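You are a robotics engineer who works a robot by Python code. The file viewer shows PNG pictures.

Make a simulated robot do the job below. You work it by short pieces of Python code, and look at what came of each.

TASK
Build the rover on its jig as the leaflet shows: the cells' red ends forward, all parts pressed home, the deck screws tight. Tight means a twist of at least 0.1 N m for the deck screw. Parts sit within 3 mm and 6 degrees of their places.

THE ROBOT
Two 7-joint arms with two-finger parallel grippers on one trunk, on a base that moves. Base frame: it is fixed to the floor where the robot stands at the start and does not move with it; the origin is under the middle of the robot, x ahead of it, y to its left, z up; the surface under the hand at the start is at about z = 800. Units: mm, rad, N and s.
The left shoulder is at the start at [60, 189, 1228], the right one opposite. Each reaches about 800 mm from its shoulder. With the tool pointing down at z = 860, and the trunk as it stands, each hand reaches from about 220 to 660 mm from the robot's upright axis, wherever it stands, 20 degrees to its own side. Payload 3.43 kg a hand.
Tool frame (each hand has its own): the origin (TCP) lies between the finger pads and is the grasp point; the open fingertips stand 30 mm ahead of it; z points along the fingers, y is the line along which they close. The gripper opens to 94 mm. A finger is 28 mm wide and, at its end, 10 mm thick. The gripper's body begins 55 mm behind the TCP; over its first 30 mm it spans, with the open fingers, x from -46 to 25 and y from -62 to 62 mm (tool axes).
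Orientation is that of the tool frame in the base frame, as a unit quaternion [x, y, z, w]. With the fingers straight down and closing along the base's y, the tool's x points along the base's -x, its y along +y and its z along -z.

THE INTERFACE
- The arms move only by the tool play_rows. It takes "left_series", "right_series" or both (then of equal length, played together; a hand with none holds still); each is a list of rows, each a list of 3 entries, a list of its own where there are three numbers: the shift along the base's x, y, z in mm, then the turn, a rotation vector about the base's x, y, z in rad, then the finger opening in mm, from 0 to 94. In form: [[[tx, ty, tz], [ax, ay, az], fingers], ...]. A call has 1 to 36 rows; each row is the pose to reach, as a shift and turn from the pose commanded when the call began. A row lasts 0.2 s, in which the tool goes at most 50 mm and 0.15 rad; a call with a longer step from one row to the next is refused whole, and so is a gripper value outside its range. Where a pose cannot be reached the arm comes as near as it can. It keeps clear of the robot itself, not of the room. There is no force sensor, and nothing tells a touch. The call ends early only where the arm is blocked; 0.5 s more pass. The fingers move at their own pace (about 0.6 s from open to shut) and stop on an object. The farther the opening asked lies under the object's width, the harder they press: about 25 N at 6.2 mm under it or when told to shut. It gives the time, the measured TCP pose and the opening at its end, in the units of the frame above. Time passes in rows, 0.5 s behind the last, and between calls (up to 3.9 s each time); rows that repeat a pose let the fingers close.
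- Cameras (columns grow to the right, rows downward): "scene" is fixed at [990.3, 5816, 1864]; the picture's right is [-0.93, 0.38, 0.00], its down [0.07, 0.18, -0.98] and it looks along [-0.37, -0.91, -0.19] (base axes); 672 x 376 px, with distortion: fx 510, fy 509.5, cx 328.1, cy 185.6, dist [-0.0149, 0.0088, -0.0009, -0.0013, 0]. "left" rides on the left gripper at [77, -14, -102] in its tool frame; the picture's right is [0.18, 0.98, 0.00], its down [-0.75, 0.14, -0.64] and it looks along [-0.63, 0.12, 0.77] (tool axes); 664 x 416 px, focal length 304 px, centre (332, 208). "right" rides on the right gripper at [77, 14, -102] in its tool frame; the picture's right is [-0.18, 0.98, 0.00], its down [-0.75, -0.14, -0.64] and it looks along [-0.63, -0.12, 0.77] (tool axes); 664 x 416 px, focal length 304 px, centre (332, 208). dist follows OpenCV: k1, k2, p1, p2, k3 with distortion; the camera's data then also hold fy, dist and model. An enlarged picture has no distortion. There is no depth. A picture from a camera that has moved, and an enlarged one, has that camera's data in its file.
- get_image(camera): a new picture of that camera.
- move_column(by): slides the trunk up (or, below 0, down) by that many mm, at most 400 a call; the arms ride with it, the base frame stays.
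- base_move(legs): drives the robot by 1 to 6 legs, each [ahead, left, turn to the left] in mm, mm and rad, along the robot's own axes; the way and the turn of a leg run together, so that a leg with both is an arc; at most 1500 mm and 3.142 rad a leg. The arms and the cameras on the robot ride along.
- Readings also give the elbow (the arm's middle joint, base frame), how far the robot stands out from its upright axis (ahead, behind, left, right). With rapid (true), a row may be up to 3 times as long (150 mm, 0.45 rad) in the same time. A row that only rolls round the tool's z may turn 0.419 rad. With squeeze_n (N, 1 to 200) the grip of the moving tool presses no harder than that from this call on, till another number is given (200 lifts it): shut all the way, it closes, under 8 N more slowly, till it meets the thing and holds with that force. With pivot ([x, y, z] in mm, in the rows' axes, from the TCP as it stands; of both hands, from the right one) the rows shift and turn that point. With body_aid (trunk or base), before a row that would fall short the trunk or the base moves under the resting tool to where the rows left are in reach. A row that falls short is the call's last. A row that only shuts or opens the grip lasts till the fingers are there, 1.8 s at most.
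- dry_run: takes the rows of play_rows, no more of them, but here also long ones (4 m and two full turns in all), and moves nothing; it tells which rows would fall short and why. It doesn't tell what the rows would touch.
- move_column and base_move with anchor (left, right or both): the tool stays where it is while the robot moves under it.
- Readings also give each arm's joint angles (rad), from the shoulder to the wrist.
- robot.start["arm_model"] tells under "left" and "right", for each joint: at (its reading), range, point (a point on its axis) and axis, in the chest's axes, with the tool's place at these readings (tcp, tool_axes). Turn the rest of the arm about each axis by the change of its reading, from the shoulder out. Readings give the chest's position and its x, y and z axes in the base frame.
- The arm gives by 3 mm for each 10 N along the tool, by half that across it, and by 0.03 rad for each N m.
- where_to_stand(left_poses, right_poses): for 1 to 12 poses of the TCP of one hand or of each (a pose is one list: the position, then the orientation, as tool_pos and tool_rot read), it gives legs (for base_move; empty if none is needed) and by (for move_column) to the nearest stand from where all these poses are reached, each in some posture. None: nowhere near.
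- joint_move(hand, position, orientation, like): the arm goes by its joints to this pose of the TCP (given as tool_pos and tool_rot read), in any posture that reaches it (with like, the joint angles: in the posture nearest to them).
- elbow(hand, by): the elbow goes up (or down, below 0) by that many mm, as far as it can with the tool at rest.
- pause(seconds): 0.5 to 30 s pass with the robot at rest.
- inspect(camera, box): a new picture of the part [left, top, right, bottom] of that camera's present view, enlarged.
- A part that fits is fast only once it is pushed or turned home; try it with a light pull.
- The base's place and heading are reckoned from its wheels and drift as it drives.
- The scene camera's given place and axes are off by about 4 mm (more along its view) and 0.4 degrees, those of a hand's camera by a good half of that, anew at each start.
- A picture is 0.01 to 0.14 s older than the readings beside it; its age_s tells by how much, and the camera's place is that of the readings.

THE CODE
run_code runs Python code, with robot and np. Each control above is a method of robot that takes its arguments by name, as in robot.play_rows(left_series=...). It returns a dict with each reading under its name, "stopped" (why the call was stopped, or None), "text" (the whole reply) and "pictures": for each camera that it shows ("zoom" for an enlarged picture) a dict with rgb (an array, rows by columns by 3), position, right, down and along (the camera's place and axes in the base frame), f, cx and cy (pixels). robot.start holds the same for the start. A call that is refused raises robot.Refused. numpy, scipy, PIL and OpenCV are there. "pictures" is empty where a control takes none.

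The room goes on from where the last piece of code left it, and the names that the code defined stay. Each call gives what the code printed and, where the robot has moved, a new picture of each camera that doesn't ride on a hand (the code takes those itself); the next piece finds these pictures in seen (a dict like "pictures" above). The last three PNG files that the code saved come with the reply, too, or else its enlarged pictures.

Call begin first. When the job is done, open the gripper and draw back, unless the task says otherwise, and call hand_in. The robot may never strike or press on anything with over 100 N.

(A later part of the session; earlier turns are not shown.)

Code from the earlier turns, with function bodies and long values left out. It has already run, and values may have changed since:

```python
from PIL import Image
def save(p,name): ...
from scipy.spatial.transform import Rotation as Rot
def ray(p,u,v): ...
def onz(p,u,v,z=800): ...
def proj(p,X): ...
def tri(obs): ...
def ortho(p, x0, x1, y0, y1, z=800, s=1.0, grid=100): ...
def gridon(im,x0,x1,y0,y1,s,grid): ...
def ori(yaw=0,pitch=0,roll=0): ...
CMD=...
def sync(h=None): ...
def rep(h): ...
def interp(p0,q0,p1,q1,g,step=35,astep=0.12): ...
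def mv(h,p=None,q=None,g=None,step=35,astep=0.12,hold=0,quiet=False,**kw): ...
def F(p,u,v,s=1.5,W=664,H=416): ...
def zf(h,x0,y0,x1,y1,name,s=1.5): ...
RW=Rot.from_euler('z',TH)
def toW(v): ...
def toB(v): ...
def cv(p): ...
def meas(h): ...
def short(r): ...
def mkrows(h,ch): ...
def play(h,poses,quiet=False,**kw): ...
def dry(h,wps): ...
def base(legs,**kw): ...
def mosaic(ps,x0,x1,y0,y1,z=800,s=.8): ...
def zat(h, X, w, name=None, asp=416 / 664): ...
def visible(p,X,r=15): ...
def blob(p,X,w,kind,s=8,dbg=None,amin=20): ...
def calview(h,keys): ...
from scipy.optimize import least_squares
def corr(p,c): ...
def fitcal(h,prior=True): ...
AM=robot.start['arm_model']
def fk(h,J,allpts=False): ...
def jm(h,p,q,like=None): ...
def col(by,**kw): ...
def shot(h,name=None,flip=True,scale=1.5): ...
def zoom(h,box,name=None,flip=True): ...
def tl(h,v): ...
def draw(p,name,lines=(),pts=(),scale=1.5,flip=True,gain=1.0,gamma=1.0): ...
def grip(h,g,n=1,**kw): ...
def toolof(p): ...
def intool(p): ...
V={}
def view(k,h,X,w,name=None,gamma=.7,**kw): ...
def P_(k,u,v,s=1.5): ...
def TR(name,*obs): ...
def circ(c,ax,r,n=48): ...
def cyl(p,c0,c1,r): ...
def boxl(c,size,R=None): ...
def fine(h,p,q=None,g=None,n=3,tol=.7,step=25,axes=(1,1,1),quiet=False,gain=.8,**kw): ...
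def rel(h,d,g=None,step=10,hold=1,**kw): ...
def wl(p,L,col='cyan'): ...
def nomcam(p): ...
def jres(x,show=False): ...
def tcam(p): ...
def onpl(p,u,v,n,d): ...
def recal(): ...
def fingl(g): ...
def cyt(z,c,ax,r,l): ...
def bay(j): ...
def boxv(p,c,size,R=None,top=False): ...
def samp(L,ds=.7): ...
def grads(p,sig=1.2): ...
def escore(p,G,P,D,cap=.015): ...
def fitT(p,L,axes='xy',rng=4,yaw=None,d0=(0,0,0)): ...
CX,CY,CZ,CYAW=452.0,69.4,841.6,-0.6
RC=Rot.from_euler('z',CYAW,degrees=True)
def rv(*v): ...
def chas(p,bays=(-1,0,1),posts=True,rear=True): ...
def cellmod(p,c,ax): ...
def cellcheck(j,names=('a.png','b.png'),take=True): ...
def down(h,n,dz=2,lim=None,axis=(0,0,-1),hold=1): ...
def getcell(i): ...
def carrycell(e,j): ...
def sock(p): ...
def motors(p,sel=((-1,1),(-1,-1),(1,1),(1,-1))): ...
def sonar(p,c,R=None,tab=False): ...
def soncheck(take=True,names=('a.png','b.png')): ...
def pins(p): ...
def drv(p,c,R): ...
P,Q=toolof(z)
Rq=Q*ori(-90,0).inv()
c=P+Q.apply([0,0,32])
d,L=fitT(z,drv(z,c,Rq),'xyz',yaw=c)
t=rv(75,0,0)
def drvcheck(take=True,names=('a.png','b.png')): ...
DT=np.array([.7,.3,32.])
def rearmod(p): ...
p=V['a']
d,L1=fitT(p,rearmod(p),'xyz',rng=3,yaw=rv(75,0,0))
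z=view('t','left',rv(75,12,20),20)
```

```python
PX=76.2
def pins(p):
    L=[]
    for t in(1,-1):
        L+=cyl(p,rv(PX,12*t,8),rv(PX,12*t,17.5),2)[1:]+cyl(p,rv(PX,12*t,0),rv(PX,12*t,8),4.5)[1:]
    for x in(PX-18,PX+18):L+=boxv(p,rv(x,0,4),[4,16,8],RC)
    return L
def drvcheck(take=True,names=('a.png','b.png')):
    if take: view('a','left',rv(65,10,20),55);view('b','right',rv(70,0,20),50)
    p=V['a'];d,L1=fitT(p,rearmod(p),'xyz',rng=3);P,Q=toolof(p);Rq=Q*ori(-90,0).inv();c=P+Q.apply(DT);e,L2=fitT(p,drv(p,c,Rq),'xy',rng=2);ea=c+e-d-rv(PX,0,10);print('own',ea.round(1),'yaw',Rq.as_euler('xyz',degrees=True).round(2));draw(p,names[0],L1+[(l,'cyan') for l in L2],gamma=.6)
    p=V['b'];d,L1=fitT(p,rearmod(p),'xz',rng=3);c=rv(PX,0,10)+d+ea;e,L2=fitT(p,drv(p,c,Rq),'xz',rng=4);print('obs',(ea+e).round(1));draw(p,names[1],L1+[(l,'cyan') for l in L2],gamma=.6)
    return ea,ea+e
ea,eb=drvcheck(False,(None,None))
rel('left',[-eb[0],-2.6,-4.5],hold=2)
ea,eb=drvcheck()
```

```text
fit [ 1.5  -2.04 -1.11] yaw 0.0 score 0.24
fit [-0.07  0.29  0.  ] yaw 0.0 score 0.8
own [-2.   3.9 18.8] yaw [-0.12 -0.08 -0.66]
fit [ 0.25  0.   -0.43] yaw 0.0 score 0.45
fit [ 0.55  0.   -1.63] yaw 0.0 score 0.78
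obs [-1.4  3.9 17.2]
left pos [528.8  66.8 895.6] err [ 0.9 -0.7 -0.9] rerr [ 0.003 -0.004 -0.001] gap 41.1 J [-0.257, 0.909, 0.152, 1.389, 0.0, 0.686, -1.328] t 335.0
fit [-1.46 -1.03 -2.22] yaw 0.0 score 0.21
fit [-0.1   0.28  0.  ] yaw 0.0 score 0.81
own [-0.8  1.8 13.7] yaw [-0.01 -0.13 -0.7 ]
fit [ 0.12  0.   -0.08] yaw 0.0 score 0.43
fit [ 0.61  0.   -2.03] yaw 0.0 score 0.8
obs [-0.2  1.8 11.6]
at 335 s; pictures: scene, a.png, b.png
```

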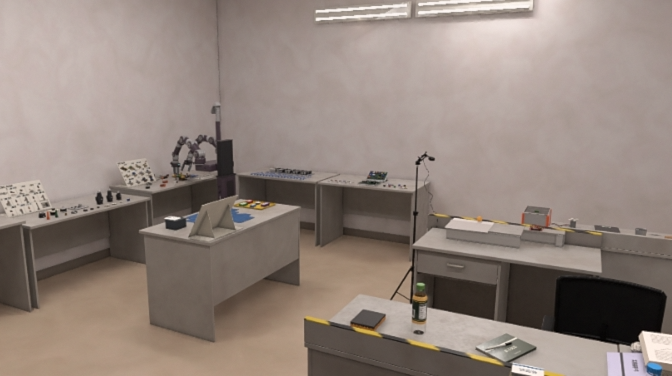

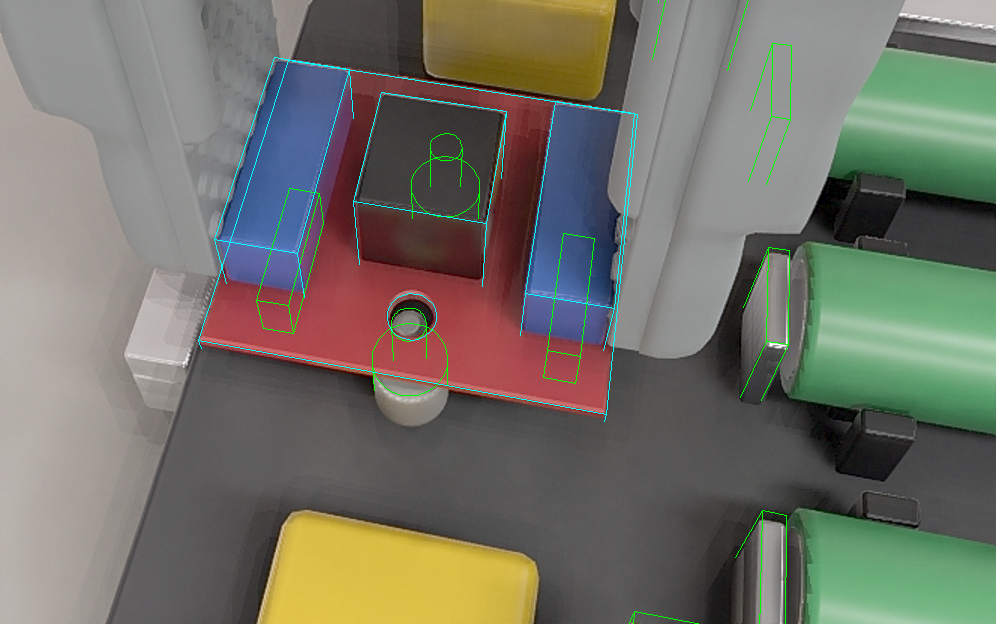

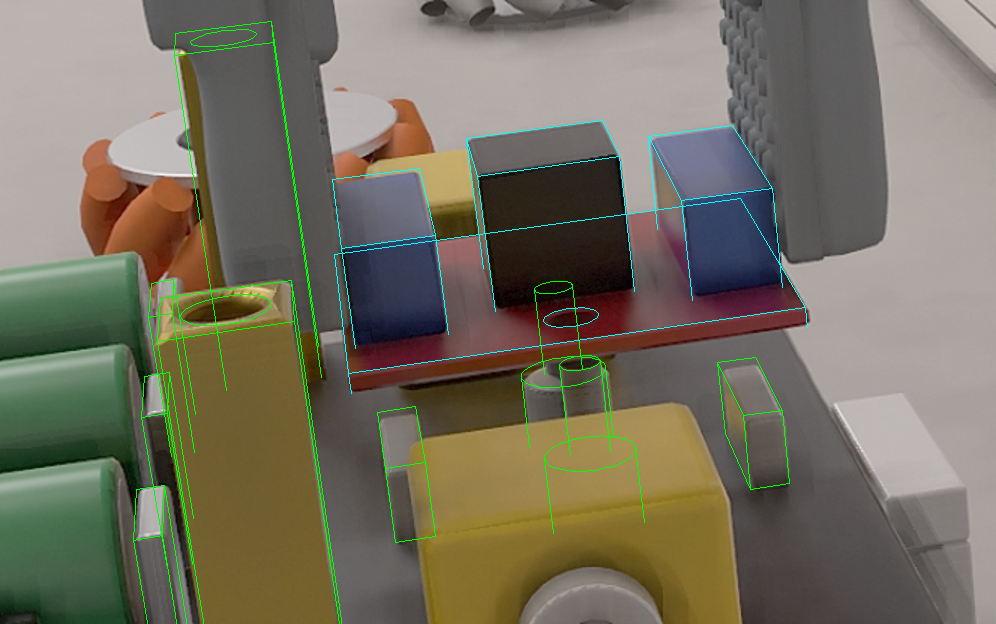

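```python
def fuse(X,*pe):
    A=np.zeros((3,3));b=np.zeros(3)
    for p,e in pe:
        r=np.array(X)-p['position'];r/=np.linalg.norm(r);W=(np.eye(3)-np.outer(r,r))/.15**2+np.outer(r,r)/3**2;A+=W;b+=W@e
    e=np.linalg.solve(A,b);print('FUSED',e.round(2));return e
e=fuse(rv(PX,0,20),(V['a'],ea),(V['b'],eb))
rel('left',[-e[0],-e[1],-1],hold=2)
ea,eb=drvcheck(names=(None,None));e=fuse(rv(PX,0,20),(V['a'],ea),(V['b'],eb))
rel('left',[-e[0]*.7,-e[1]*.7,0],quiet=True)
down('left',8,2,lim=3.5)
ea,eb=drvcheck();e=fuse(rv(PX,0,20),(V['a'],ea),(V['b'],eb))
```

```text
FUSED [-0.44  0.89 11.95]
left pos [529.1  66.  895. ] err [ 0.7 -0.6 -0.5] rerr [ 0.003 -0.004  0.001] gap 41.1 J [-0.258, 0.916, 0.15, 1.381, 0.0, 0.689, -1.325] t 335.7
fit [-0.39 -1.04 -0.7 ] yaw 0.0 score 0.21
fit [-0.07  0.23  0.  ] yaw 0.0 score 0.8
own [ 0.4 -0.  13.2] yaw [-0.13 -0.14 -0.68]
fit [ 0.09  0.   -0.34] yaw 0.0 score 0.42
fit [ 0.67  0.   -2.15] yaw 0.0 score 0.8
obs [ 1.1 -0.  11.1]
FUSED [ 0.82 -1.03 11.39]
 cmd [527.7  67.3 893.5] at [528.9  67.9 894.3] err [1.1 0.6 0.8] lag 0.8 rerr [ 0.003 -0.004  0.001] gap 41.1
 cmd [527.7  67.3 891.5] at [528.2  66.7 890.8] err [ 0.4 -0.7 -0.7] lag -0.7 rerr [ 0.003 -0.004  0.001] gap 41.1
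 cmd [527.7  67.3 889.5] at [528.3  66.2 889. ] err [ 0.5 -1.1 -0.5] lag -0.5 rerr [ 0.003 -0.004  0.001] gap 41.1
 cmd [527.7  67.3 887.5] at [527.6  66.5 886.4] err [-0.1 -0.8 -1.1] lag -1.1 rerr [ 0.003 -0.004  0.001] gap 41.1
 cmd [527.7  67.3 885.5] at [528.   66.3 884.8] err [ 0.2 -1.  -0.7] lag -0.7 rerr [ 0.003 -0.004  0.001] gap 41.1
 cmd [527.7  67.3 883.5] at [527.6  66.2 884.7] err [-0.1 -1.1  1.2] lag 1.2 rerr [ 0.003 -0.004  0.001] gap 41.1
 cmd [527.7  67.3 881.5] at [527.6  66.2 884.6] err [-0.1 -1.1  3.1] lag 3.1 rerr [ 0.006 -0.003  0.001] gap 41.1
 cmd [527.7  67.3 879.5] at [527.7  66.1 884.6] err [-0.  -1.2  5.1] lag 5.1 rerr [ 0.006 -0.003 -0.001] gap 41.1
fit [-0.84 -1.18 -0.56] yaw 0.0 score 0.26
fit [-0.05  0.28  0.  ] yaw 0.0 score 0.79
own [-0.4  1.2  0.5] yaw [ 0.15 -0.08 -0.59]
fit [-1.44  0.   -0.67] yaw 0.0 score 0.38
fit [ 0.74  0.   -1.76] yaw 0.0 score 0.64
obs [ 0.3  1.2 -1.3]
FUSED [ 0.01  0.29 -0.99]
at 341 s; pictures: scene, a.png, b.png
```

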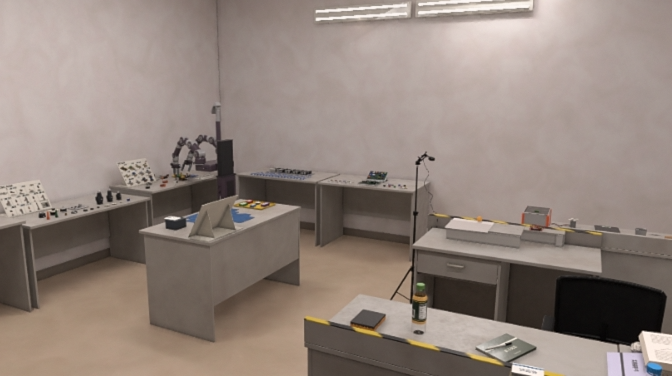

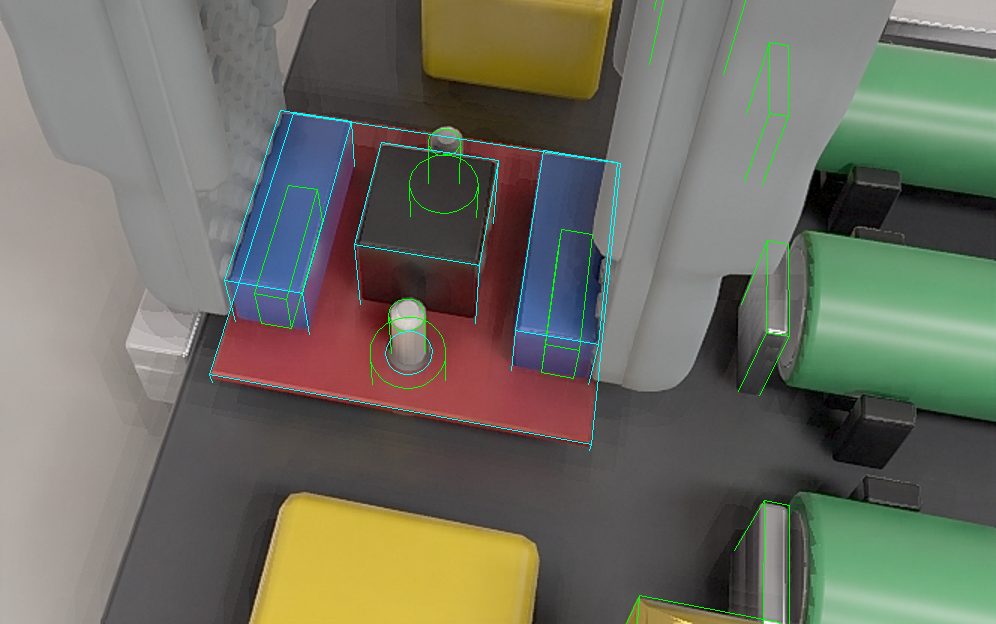

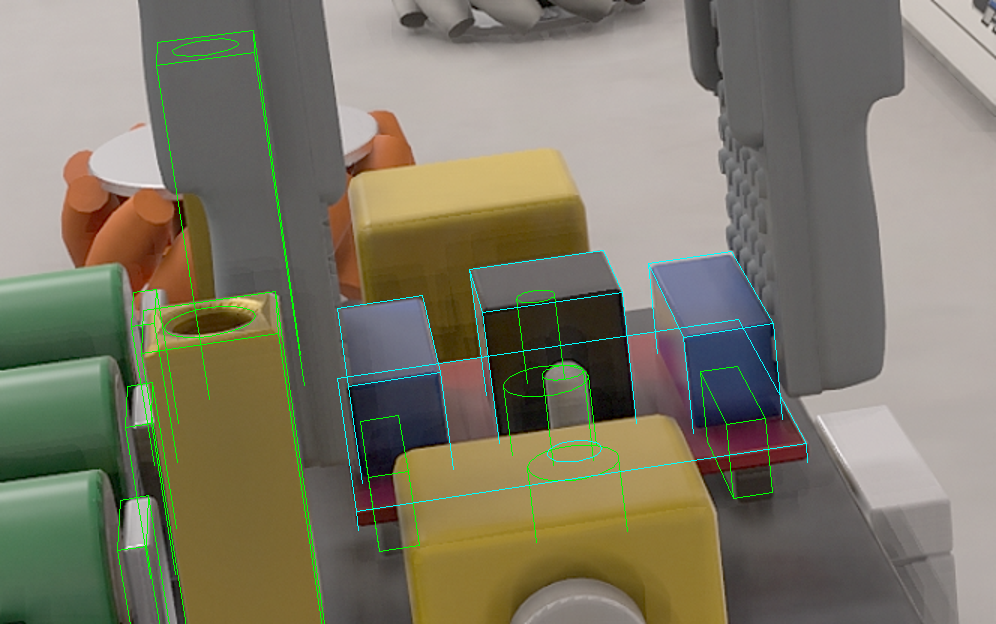

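```python
def pulltest(h,obs,X,up0,up1=3,w=40,ax=(0,0,1),back=6):
    ax=np.array(ax,float)
    rel(h,ax*up0,step=3,hold=2);v0=view('t0',obs,X,w)
    rel(h,ax*up1,step=2,hold=3);v1=view('t',obs,X,w)
    a=draw(v0,None,gamma=.6,scale=1);b=draw(v1,None,gamma=.6,scale=1);Image.fromarray(np.hstack([a,b])).save('a.png')
    rel(h,-ax*(up1+back),step=2,hold=2)
down('left',1,3)
pulltest('left','right',rv(80,0,15),8,3)
```

```text
cmd [527.7  67.3 876.5] at [527.7  66.1 884.5] err [-0.  -1.2  8. ] lag 8.0 rerr [ 0.007 -0.003 -0.001] gap 41.1
left pos [527.3  66.3 884.7] err [-0.5 -1.1  0.2] rerr [ 0.004 -0.002  0.001] gap 41.1 J [-0.255, 0.934, 0.162, 1.375, 0.002, 0.667, -1.328] t 342.2
left pos [527.6  67.1 887.4] err [-0.1 -0.2 -0.1] rerr [ 0.002 -0.001  0.001] gap 41.1 J [-0.253, 0.929, 0.159, 1.374, 0.003, 0.675, -1.332] t 343.3
left pos [528.5  68.6 884.4] err [0.8 1.3 5.9] rerr [ 0.008 -0.001  0.001] gap 41.1 J [-0.255, 0.942, 0.161, 1.363, -0.003, 0.674, -1.325] t 344.8
at 345 s; pictures: scene, a.png
```

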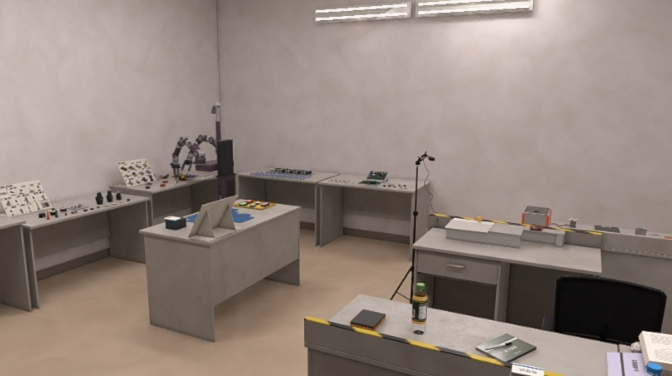

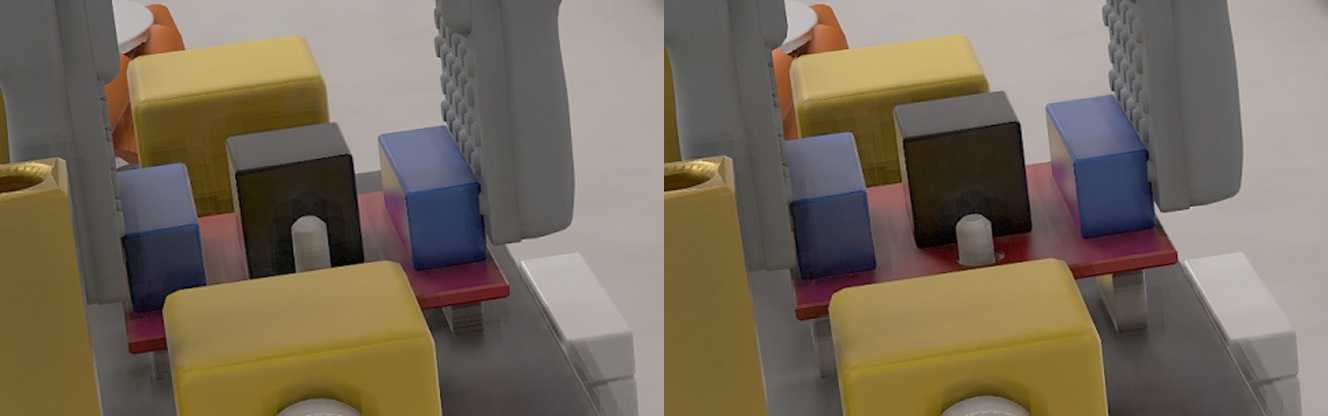

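```python
rel('left',[0,0,5.5],step=3,quiet=True)
grip('left',50,2,quiet=True)
G=CMD['left'][0].copy()
rel('left',[0,0,22],step=8,quiet=True);grip('left',0,2,quiet=True)
z=view('t','left',rv(PX,0,15),40,'b.png')
rel('left',[0,0,-8],step=3)
down('left',8,2,lim=10)
z=view('t','right',rv(PX,0,15),40,'c.png')
rel('left',[0,0,G[2]+22-CMD['left'][0][2]],step=4)
grip('left',52,2,quiet=True);mv('left',G+[0,0,-.5],step=6,quiet=True);grip('left',0,2)
pulltest('left','right',rv(80,0,15),0,3,back=5)
```

```text
left pos [527.8  67.4 896.9] err [ 0.1  0.  -1.1] rerr [ 0.005  0.002 -0.001] gap 0.0 J [-0.255, 0.906, 0.157, 1.381, 0.0, 0.695, -1.328] t 349.3
 cmd [527.7  67.3 896. ] at [528.8  67.3 895.9] err [ 1.1 -0.  -0.1] lag -0.1 rerr [ 0.005  0.002 -0.001] gap 0.0
 cmd [527.7  67.3 894. ] at [529.1  67.7 895.4] err [1.4 0.4 1.4] lag 1.4 rerr [ 0.005  0.002 -0.001] gap 0.0
 cmd [527.7  67.3 892. ] at [529.   67.6 895.4] err [1.3 0.3 3.4] lag 3.4 rerr [ 0.005 -0.004 -0.003] gap 0.0
 cmd [527.7  67.3 890. ] at [529.   67.6 895.4] err [1.3 0.3 5.4] lag 5.4 rerr [ 0.005 -0.004 -0.003] gap 0.0
 cmd [527.7  67.3 888. ] at [529.3  67.9 893.2] err [1.6 0.6 5.2] lag 5.2 rerr [ 0.005 -0.004 -0.003] gap 0.0
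 cmd [527.7  67.3 886. ] at [529.3  67.9 893.2] err [1.6 0.6 7.2] lag 7.2 rerr [ 0.005 -0.004 -0.003] gap 0.0
 cmd [527.7  67.3 884. ] at [529.4  67.9 893.2] err [1.7 0.6 9.2] lag 9.2 rerr [ 0.005 -0.004 -0.003] gap 0.0
 cmd [527.7  67.3 882. ] at [529.4  67.9 893.1] err [ 1.6  0.6 11.1] lag 11.1 rerr [ 0.005 -0.004 -0.003] gap 0.0
left pos [528.1  68.1 905.1] err [ 0.3  0.8 -0.9] rerr [ 0.006 -0.003 -0.003] gap 0.0 J [-0.255, 0.887, 0.157, 1.386, 0.0, 0.709, -1.328] t 355.0
left pos [528.9  68.  883.6] err [1.2 0.7 0.1] rerr [ 0.005  0.002 -0.001] gap 40.9 J [-0.255, 0.937, 0.169, 1.356, -0.002, 0.679, -1.328] t 357.9
left pos [528.8  68.  883.6] err [1.1 0.7 0.1] rerr [ 0.005  0.002 -0.001] gap 40.9 J [-0.255, 0.937, 0.169, 1.358, -0.002, 0.679, -1.328] t 358.6
left pos [528.2  68.2 885.7] err [ 0.5  0.9 -0.8] rerr [ 0.003  0.003 -0.001] gap 40.9 J [-0.253, 0.934, 0.168, 1.358, 0.0, 0.682, -1.33] t 359.7
left pos [526.6  67.2 883.1] err [-1.1 -0.1  4.6] rerr [ 0.005  0.002 -0.001] gap 40.9 J [-0.255, 0.942, 0.168, 1.351, -0.002, 0.682, -1.328] t 361.0
at 361 s; pictures: scene, b.png, c.png, a.png
```

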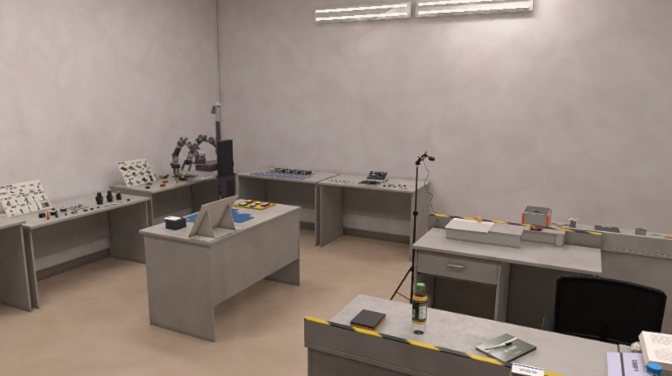

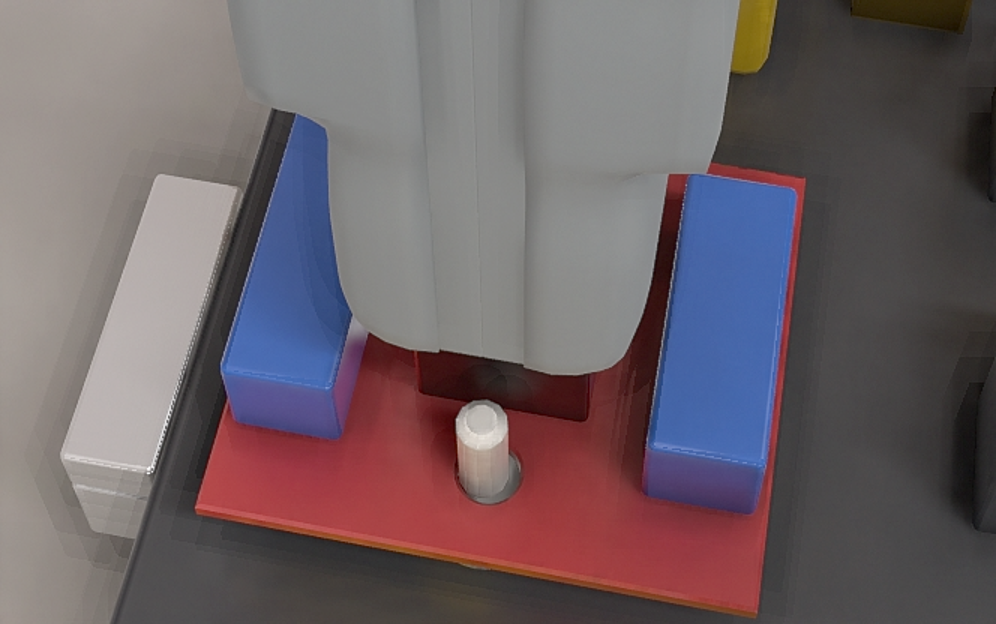

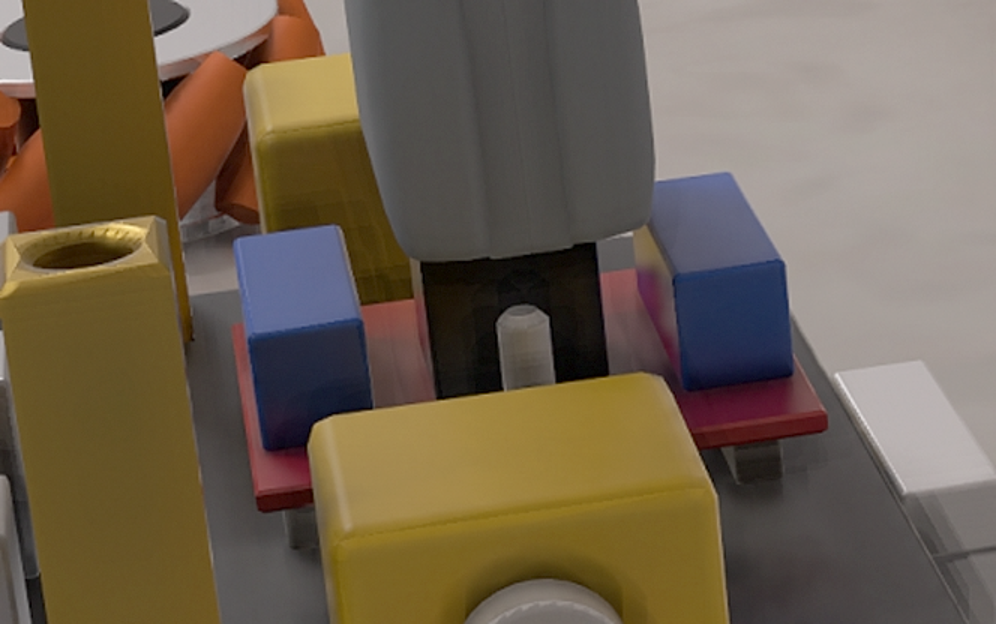

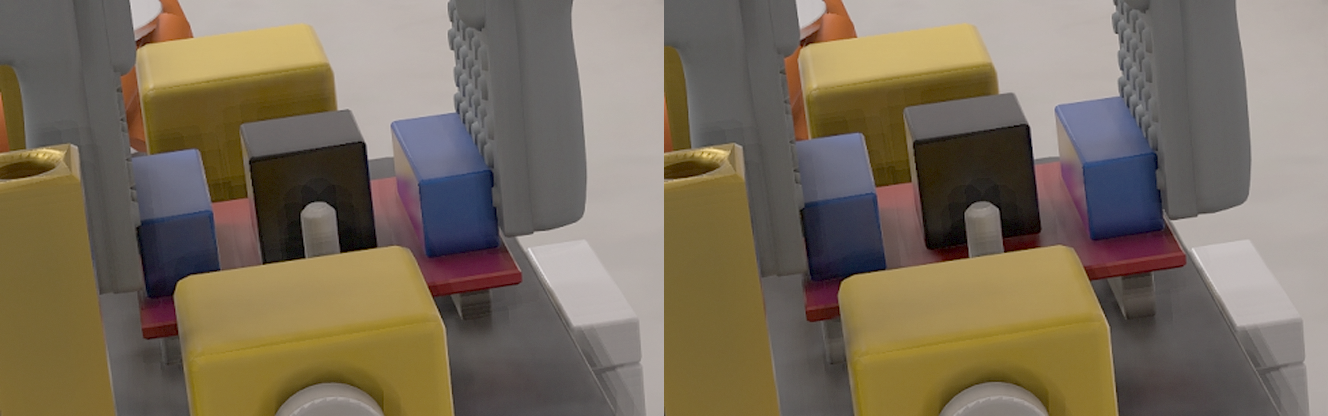

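```python
G=CMD['left'][0].copy();G[2]=884
mv('right',[470,-230,950],ori(90,20),quiet=True)
mv('left',G+[0,0,16],step=3,quiet=True);mv('left',G+[0,0,60],step=12,quiet=True)
mv('left',None,ori(0,0),quiet=True);mv('left',None,ori(89.4,0),quiet=True)
fine('left',[528.2,67.4,899],ori(89.4,0))
def drvown(name='a.png'):
    p=view('a','left',rv(65,-10,20),55);d,L1=fitT(p,rearmod(p),'xyz',rng=3);P,Q=toolof(p);Rq=Q*ori(90,0).inv();c=P+Q.apply(DT);e,L2=fitT(p,drv(p,c,Rq),'xy',rng=2.5);ea=c+e-d-rv(PX,0,9);print('own',ea.round(1));draw(p,name,L1+[(l,'cyan') for l in L2],gamma=.6);return ea
ea=drvown()
```

```text
left at [527.5  66.4 898.7] e [-0.7 -1.  -0.3] re [-0.005 -0.007  0.003] off [-1.1 -0.4  0.5] it 2 gap 41.1 J [-0.255, 0.871, 0.216, 1.353, 0.003, 0.693, 1.815]
fit [ 1.42 -0.45  1.97] yaw 0.0 score 0.28
fit [0.02 0.29 0.  ] yaw 0.0 score 0.77
own [-1.6 -0.4 14. ]
at 376 s; pictures: scene, a.png
```

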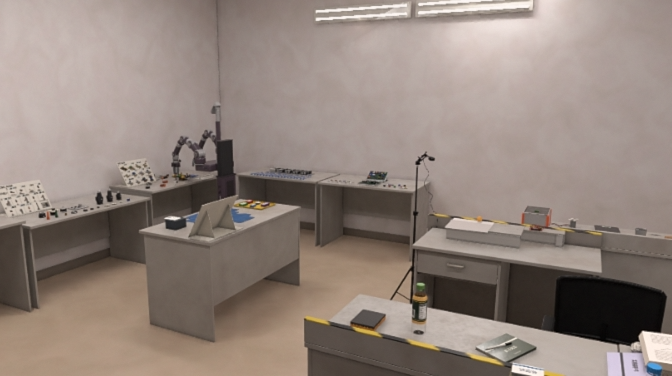

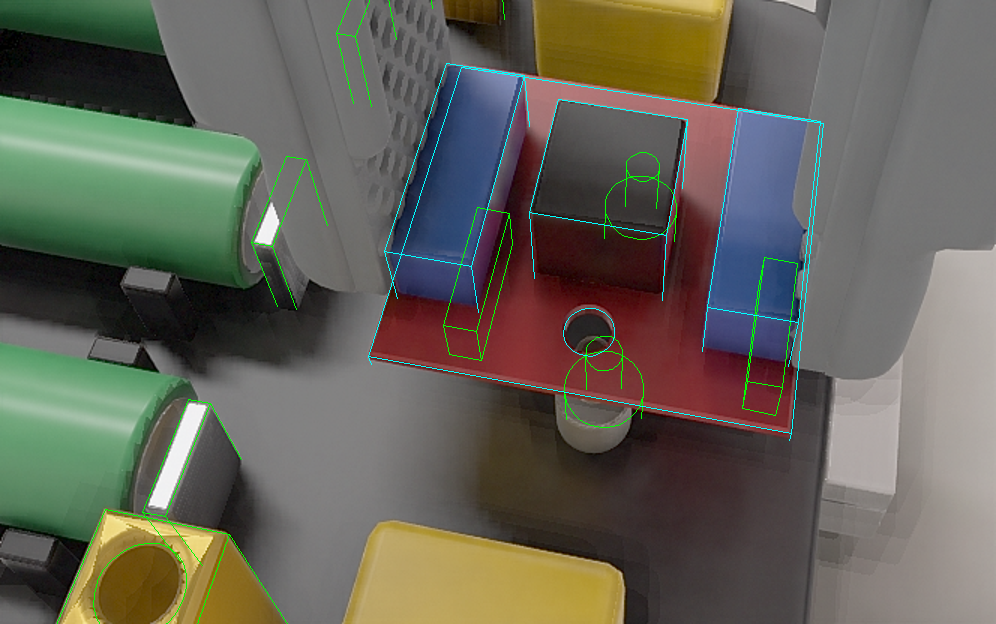

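```python
rel('left',[.4,0,-5],hold=2)
z=view('t','left',rv(PX,-12,18),20,'a.png',gamma=.6)
```

```text
left pos [528.3  68.3 895.3] err [0.8 1.3 0.8] rerr [-0.003  0.004  0.   ] gap 41.1 J [-0.253, 0.883, 0.216, 1.342, 0.005, 0.689, 1.813] t 376.2
at 376 s; pictures: scene, a.png
```

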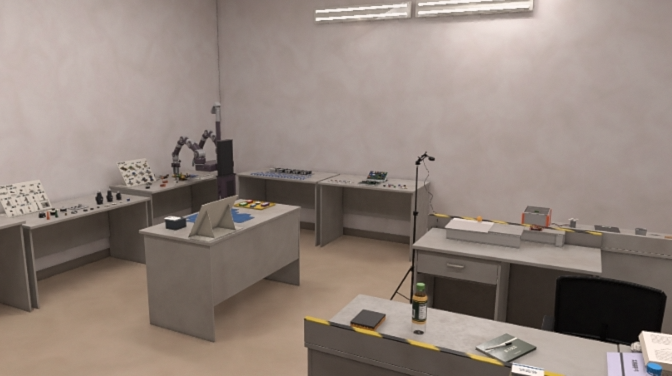

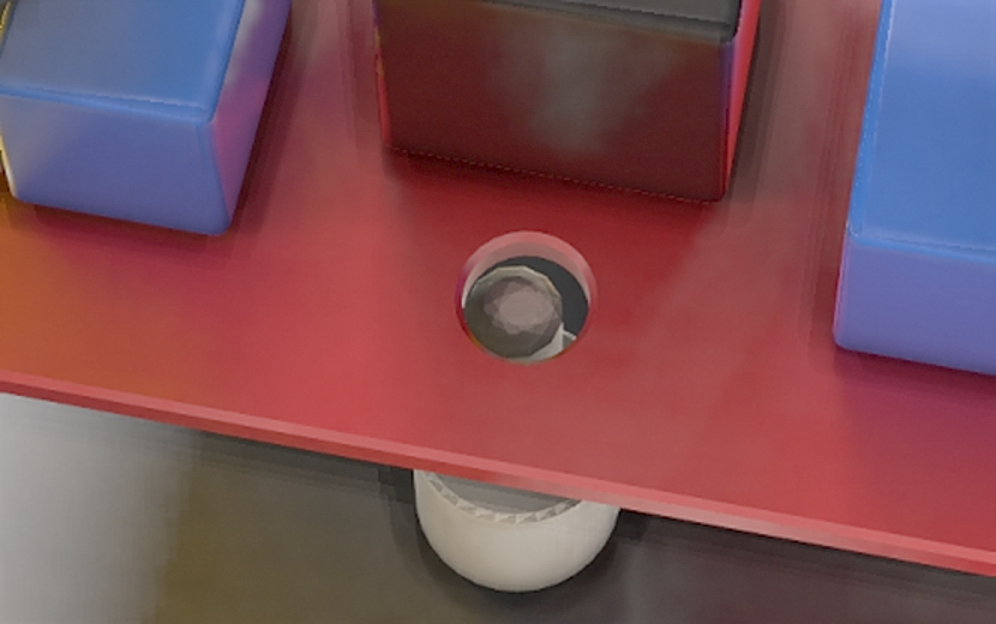

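```python
rel('left',[-.4,0,0],quiet=True)
down('left',9,2,lim=6)
P=meas('left')[0]
if P[2]<886.5:
    pulltest('left','left',rv(70,-15,12),883.5-CMD['left'][0][2],3,back=5)
```

```text
cmd [527.1  67.  892.5] at [529.   66.9 892.7] err [ 1.9 -0.1  0.2] lag 0.2 rerr [-0.003  0.004  0.   ] gap 41.1
 cmd [527.1  67.  890.5] at [528.2  68.4 890.7] err [1.1 1.4 0.2] lag 0.2 rerr [-0.003  0.004  0.   ] gap 41.1
 cmd [527.1  67.  888.5] at [527.4  68.3 888.1] err [ 0.2  1.3 -0.4] lag -0.4 rerr [-0.003 -0.001  0.   ] gap 41.1
 cmd [527.1  67.  886.5] at [527.4  66.  887.1] err [ 0.2 -1.   0.6] lag 0.6 rerr [-0.004  0.002  0.   ] gap 41.1
 cmd [527.1  67.  884.5] at [527.5  67.3 885.5] err [0.4 0.3 1. ] lag 1.0 rerr [-0.005 -0.     0.   ] gap 41.1
 cmd [527.1  67.  882.5] at [528.   66.4 882.7] err [ 0.9 -0.6  0.2] lag 0.2 rerr [-0.005 -0.     0.   ] gap 41.1
 cmd [527.1  67.  880.5] at [528.   66.4 882.6] err [ 0.9 -0.6  2.1] lag 2.1 rerr [-0.002  0.001  0.   ] gap 41.1
 cmd [527.1  67.  878.5] at [528.   66.4 882.6] err [ 0.9 -0.6  4.1] lag 4.1 rerr [-0.  0.  0.] gap 41.1
 cmd [527.1  67.  876.5] at [528.   66.4 882.6] err [ 0.9 -0.6  6.1] lag 6.1 rerr [-0.001 -0.001  0.   ] gap 41.1
left pos [528.   66.4 882.7] err [ 0.9 -0.6 -0.8] rerr [-0.003  0.004  0.   ] gap 41.1 J [-0.255, 0.902, 0.227, 1.335, 0.003, 0.667, 1.815] t 382.7
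left pos [527.   66.5 886.1] err [-0.1 -0.5 -0.4] rerr [-0.003 -0.001  0.   ] gap 41.1 J [-0.255, 0.895, 0.227, 1.339, 0.003, 0.668, 1.817] t 383.8
left pos [528.4  68.  883.3] err [1.3 0.9 4.8] rerr [-0.002  0.001  0.   ] gap 41.1 J [-0.255, 0.911, 0.225, 1.325, 0.002, 0.672, 1.817] t 385.1
at 385 s; pictures: scene, a.png
```

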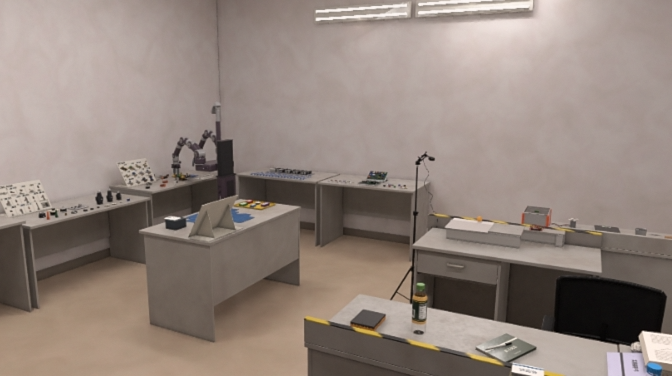

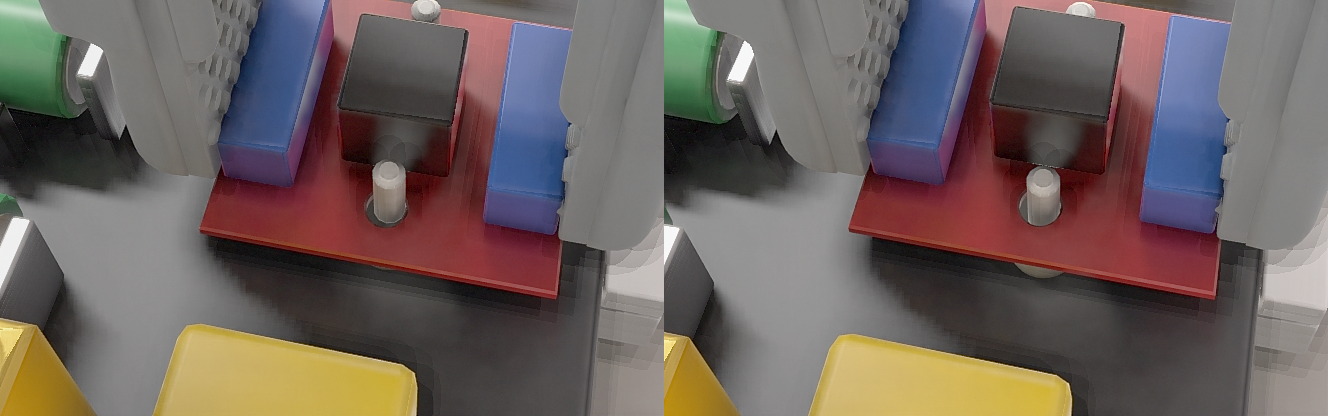

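```python
rel('left',[.5,0,4.5],step=3,quiet=True)
grip('left',49,2,quiet=True)
rel('left',[0,0,65],step=10,quiet=True)
mv('left',[500,160,950],ori(0,0),g=94,quiet=True)
mv('left',[470,140,935],ori(0,0))
view('m1','left',rv(70,65,11),40,'a.png')
mv('left',[340,140,935],ori(0,0))
view('m2','left',rv(-70,65,11),40,'b.png')
mv('left',[400,200,905],ori(-90,30))
view('m3','left',rv(-70,65,11),40,'c.png')
```

```text
left pos [470.7 141.3 935.2] err [0.7 1.3 0.2] rerr [0.002 0.005 0.003] gap 93.6 J [-0.119, 0.599, 0.33, 1.642, -0.002, 0.574, 0.12] t 392.7
left pos [342.  140.7 933.8] err [ 2.   0.7 -1.2] rerr [0.    0.004 0.003] gap 93.6 J [-0.171, 0.274, 0.51, 2.089, 0.003, 0.271, 0.169] t 394.1
left pos [401.2 199.4 904.1] err [ 1.2 -0.6 -0.9] rerr [ 0.003 -0.004  0.   ] gap 93.6 J [0.321, 0.197, 1.199, 1.23, 0.705, 0.824, -2.463] t 397.9
at 398 s; pictures: scene, a.png, b.png, c.png
```

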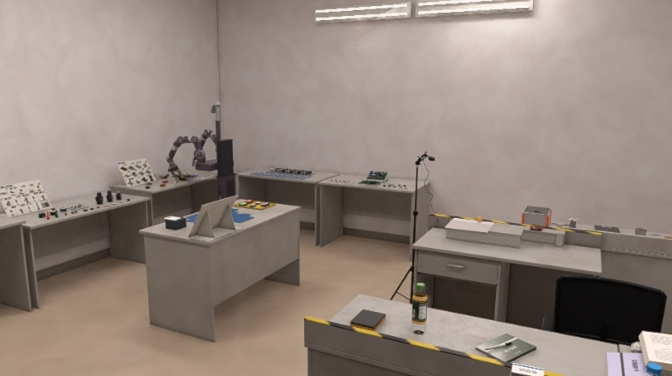

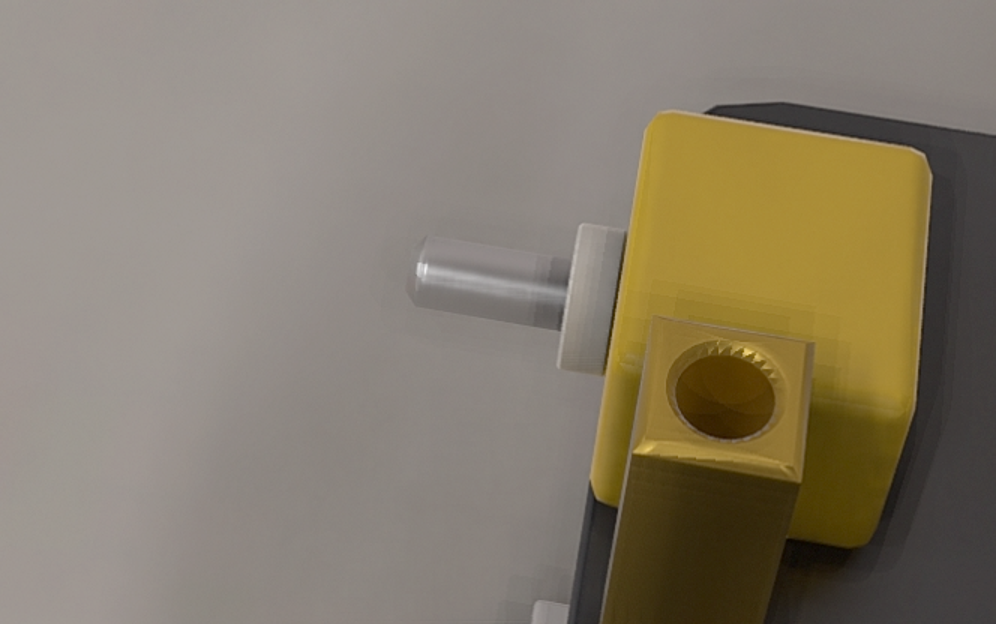

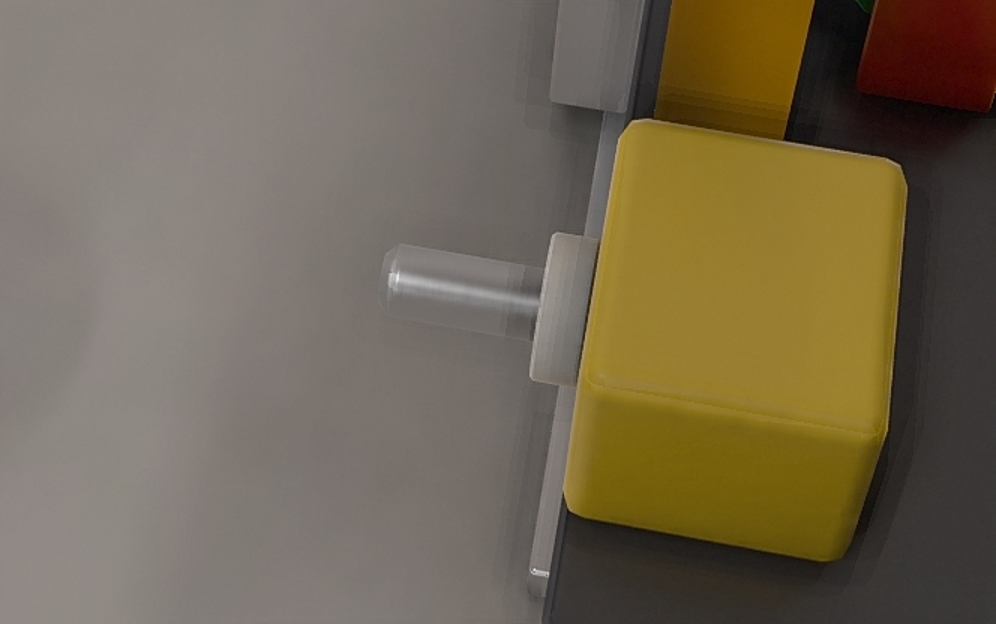

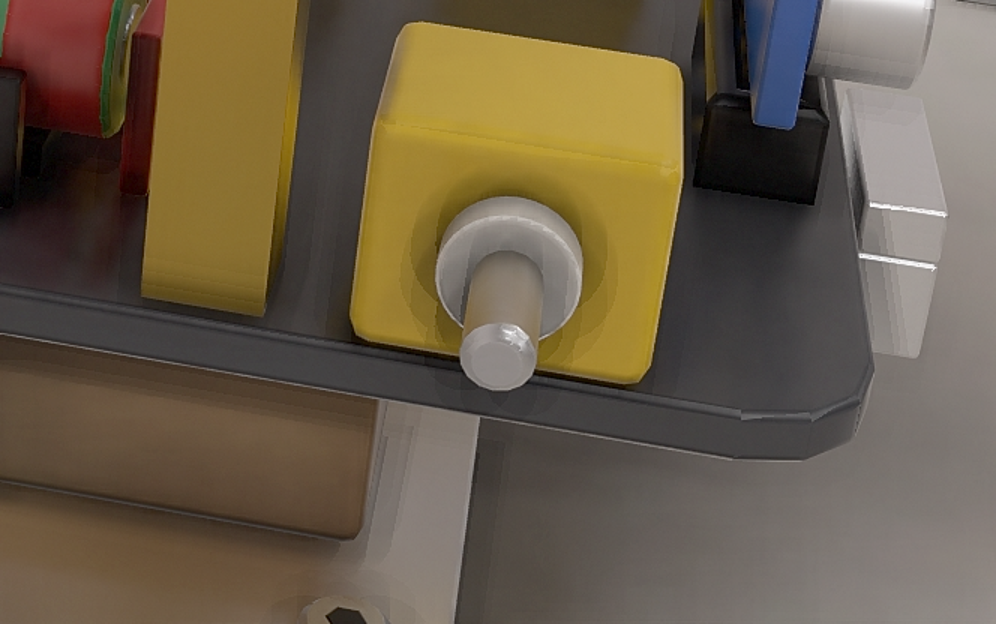

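```python
MX=70.
def motor(p,s,t,shaft=True):
    L=boxv(p,rv(s*MX,t*45,11),[24,22,22],RC)
    if shaft:
        L+=cyl(p,rv(s*MX,t*56,11),rv(s*MX,t*60,11),6)[1:]+cyl(p,rv(s*MX,t*60,11),rv(s*MX,t*72,11),3)[1:]
    return L
def post(p,s,t,top=False): return boxv(p,rv(s*45,t*49,20),[11,11,40],RC,top=top)+[circ(rv(s*45,t*49,40),[0,0,1],3.7,24)]
ims=[]
for k,s_ in(('m1',1),('m2',-1),('m3',-1)):
    p=V[k];d,L=fitT(p,motor(p,s_,1)+post(p,s_,1),'xyz',rng=3);ims.append(np.array(draw(p,None,L,gamma=.7,scale=1)))
Image.fromarray(np.hstack(ims)).save('a.png')
mv('left',[460,287,920],ori(0,0),quiet=True)
view('w1','left',[496.6,285.3,815],50,'b.png')
mv('left',[430,287,885],ori(0,30))
view('w2','left',[496.6,285.3,815],50,'c.png')
```

```text
fit [ 0.59 -0.78  2.85] yaw 0.0 score 0.55
fit [-1.19  1.25  4.17] yaw 0.0 score 0.44
fit [-0.21  2.79  1.43] yaw 0.0 score 0.56
left pos [431.8 288.7 883. ] err [ 1.8  1.7 -2. ] rerr [0.003 0.004 0.002] gap 93.6 J [0.349, -0.199, 1.682, 1.178, 1.651, 0.168, -1.96] t 403.6
at 404 s; pictures: scene, a.png, b.png, c.png
```

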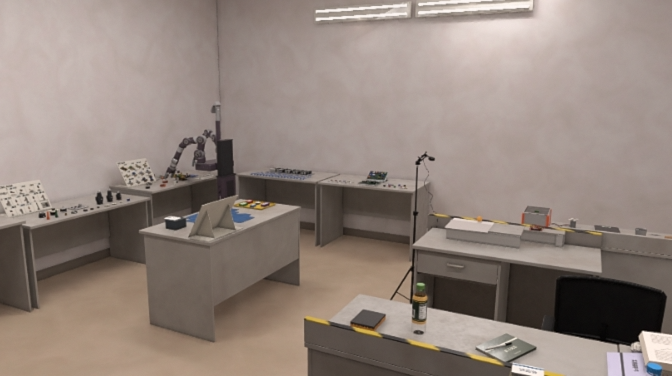

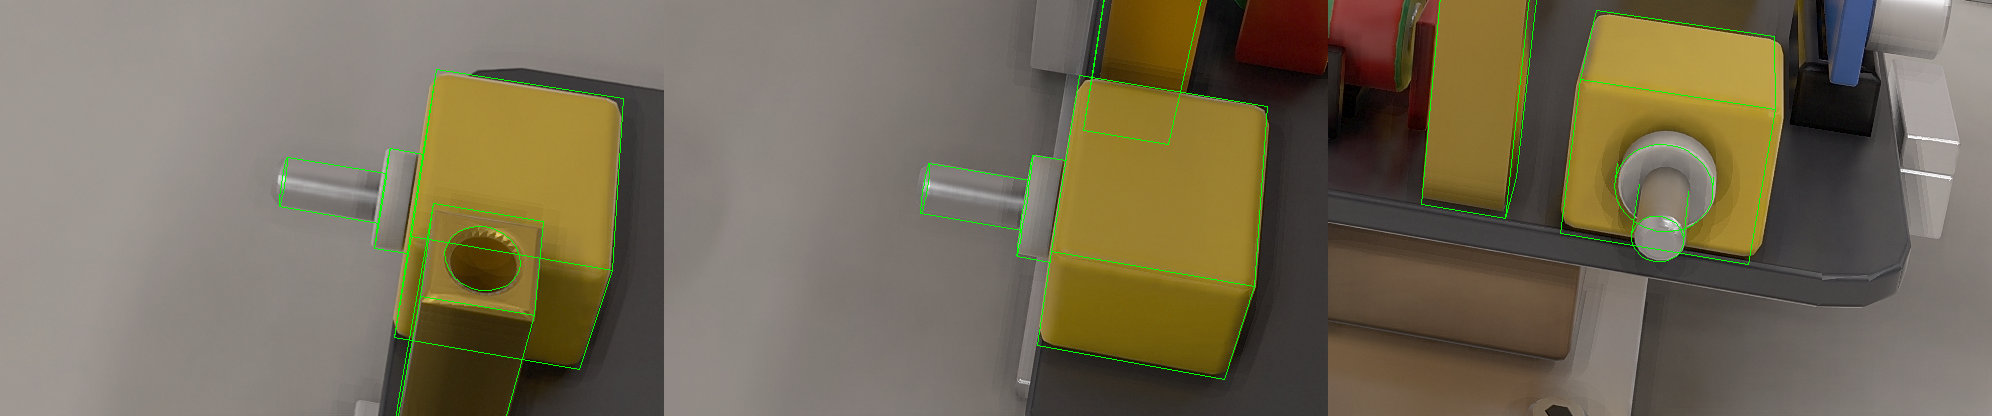

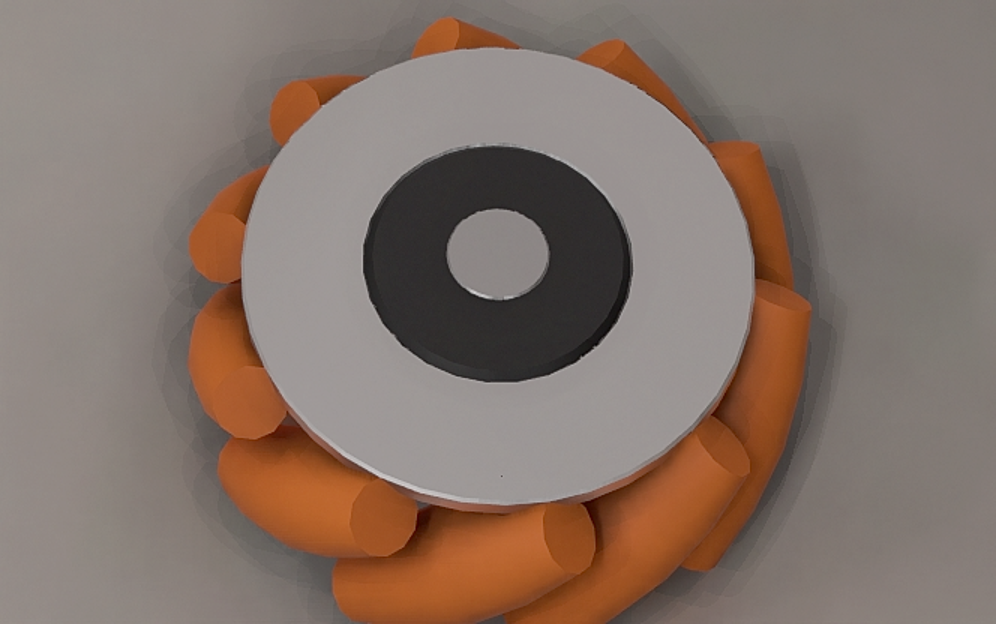

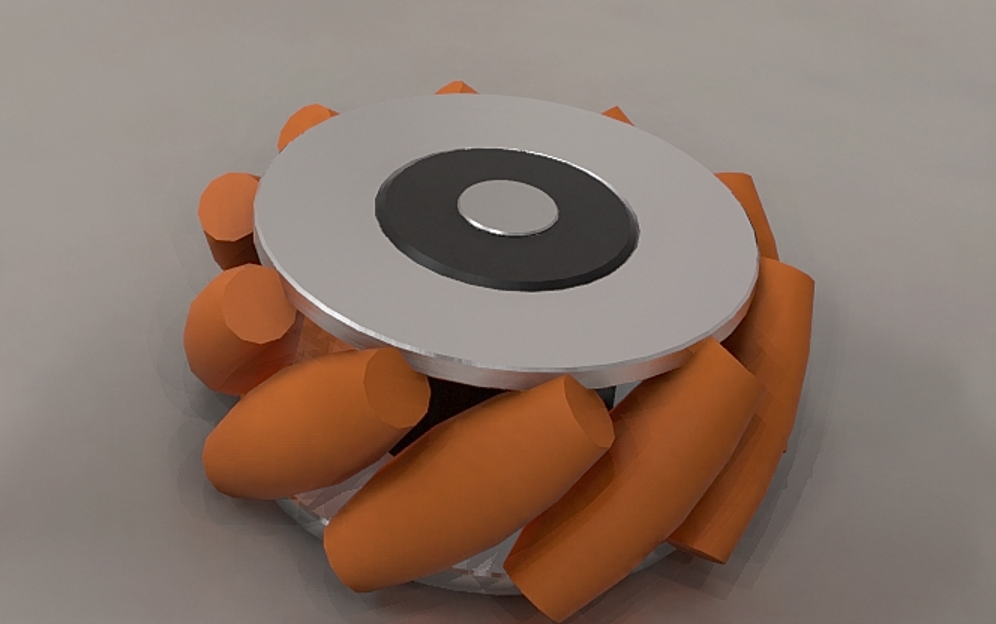

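```python
def fkw(h,J,dz=0):
    C,c0,P,Q,pts=fk(h,J);c0=c0+[0,0,dz]
    return toW(C@P+c0),RW.inv()*Rot.from_matrix(C@Q),[toW(C@a+c0) for a in pts]
def ik(h,p,q,seed,dz=0,j3=.4):
    lo,hi=np.array(AM[h]['range']).T
    def f(J):
        P,Q,_=fkw(h,J,dz);return np.r_[(P-p)/100,(Q*q.inv()).as_rotvec(),.01*(J[2]-j3),.02*max(0,J[5]-.8)]
    s=least_squares(f,np.clip(seed,lo+.01,hi-.01),bounds=(lo,hi),xtol=1e-5,ftol=1e-6);e=f(s.x)
    return s.x,np.linalg.norm(e[:3])*100,np.linalg.norm(e[3:6])
def iks(h,p,q,dz=0,show=True):
    p=np.array(p,float);out=[]
    for j5 in(-2.3,-.8,.8,2.3):
        for j6 in(-.9,.6):
            for j7 in(-2,0,2):
                J,e,er=ik(h,p,q,[0,.6,.4,1.5,j5,j6,j7],dz)
                if e<1 and er<.01 and all(np.abs(J-o).max()>.3 for o in out):out.append(J)
    if show:
        for J in out:print('  ',J.round(2),'wrist',fkw(h,J,dz)[2][5].round(0))
    return out
AL=30
for nm,h,p,q in(('pick',  'left',[485,285,835],ori(0,AL)),('pick-60','left',[485,285,835],ori(-60,AL)),('pick+60','left',[485,285,835],ori(60,AL)),
   ('F+','left',[382,175,865],ori(90,-(90-AL))),('R+','left',[522,175,865],ori(90,-(90-AL))),('F-','right',[382,-35,865],ori(-90,-(90-AL))),('R-','right',[522,-35,865],ori(-90,-(90-AL)))):
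    print(nm,q.apply([0,0,1]).round(2),q.apply([1,0,0]).round(2));iks(h,p,q)
```

```text
pick [ 0.5   0.   -0.87] [-0.87  0.   -0.5 ]
   [ 0.29  0.83  0.4   1.82 -0.33 -0.44  0.05] wrist [ 382.  285. 1013.]
   [ 0.29  0.62  0.79  1.56  2.73  0.36 -3.  ] wrist [ 382.  285. 1013.]
pick-60 [ 0.25 -0.43 -0.87] [-0.43  0.75 -0.5 ]
   [ 0.46  0.92  0.4   1.46 -2.07 -0.6   0.66] wrist [ 434.  374. 1013.]
   [ 0.46  0.92  0.4   1.46  1.07  0.6  -2.48] wrist [ 434.  374. 1012.]
pick+60 [ 0.25  0.43 -0.87] [-0.43 -0.75 -0.5 ]
   [ 0.02  0.87  0.4   1.66 -1.73  0.45  2.71] wrist [ 434.  196. 1012.]
   [ 0.02  0.87  0.4   1.66  1.41 -0.45 -0.43] wrist [ 434.  196. 1013.]
F+ [-0.   -0.87 -0.5 ] [-0.   -0.5   0.87]
   [ 0.47  0.92  0.54  1.54 -2.1  -1.11 -3.  ] wrist [382. 352. 968.]
R+ [-0.   -0.87 -0.5 ] [-0.   -0.5   0.87]
   [ 0.34  1.21  0.4   0.92 -2.14 -1.32 -2.55] wrist [522. 352. 968.]
F- [-0.    0.87 -0.5 ] [-0.    0.5   0.87]
   [ 0.08  0.67  0.96  1.38 -1.72 -1.06 -3.  ] wrist [ 382. -213.  967.]
R- [-0.    0.87 -0.5 ] [-0.    0.5   0.87]
   [ 0.05  1.14  0.4   1.11 -1.88 -1.14 -2.6 ] wrist [ 522. -213.  967.]
at 404 s; pictures: none, as the robot has not moved
```

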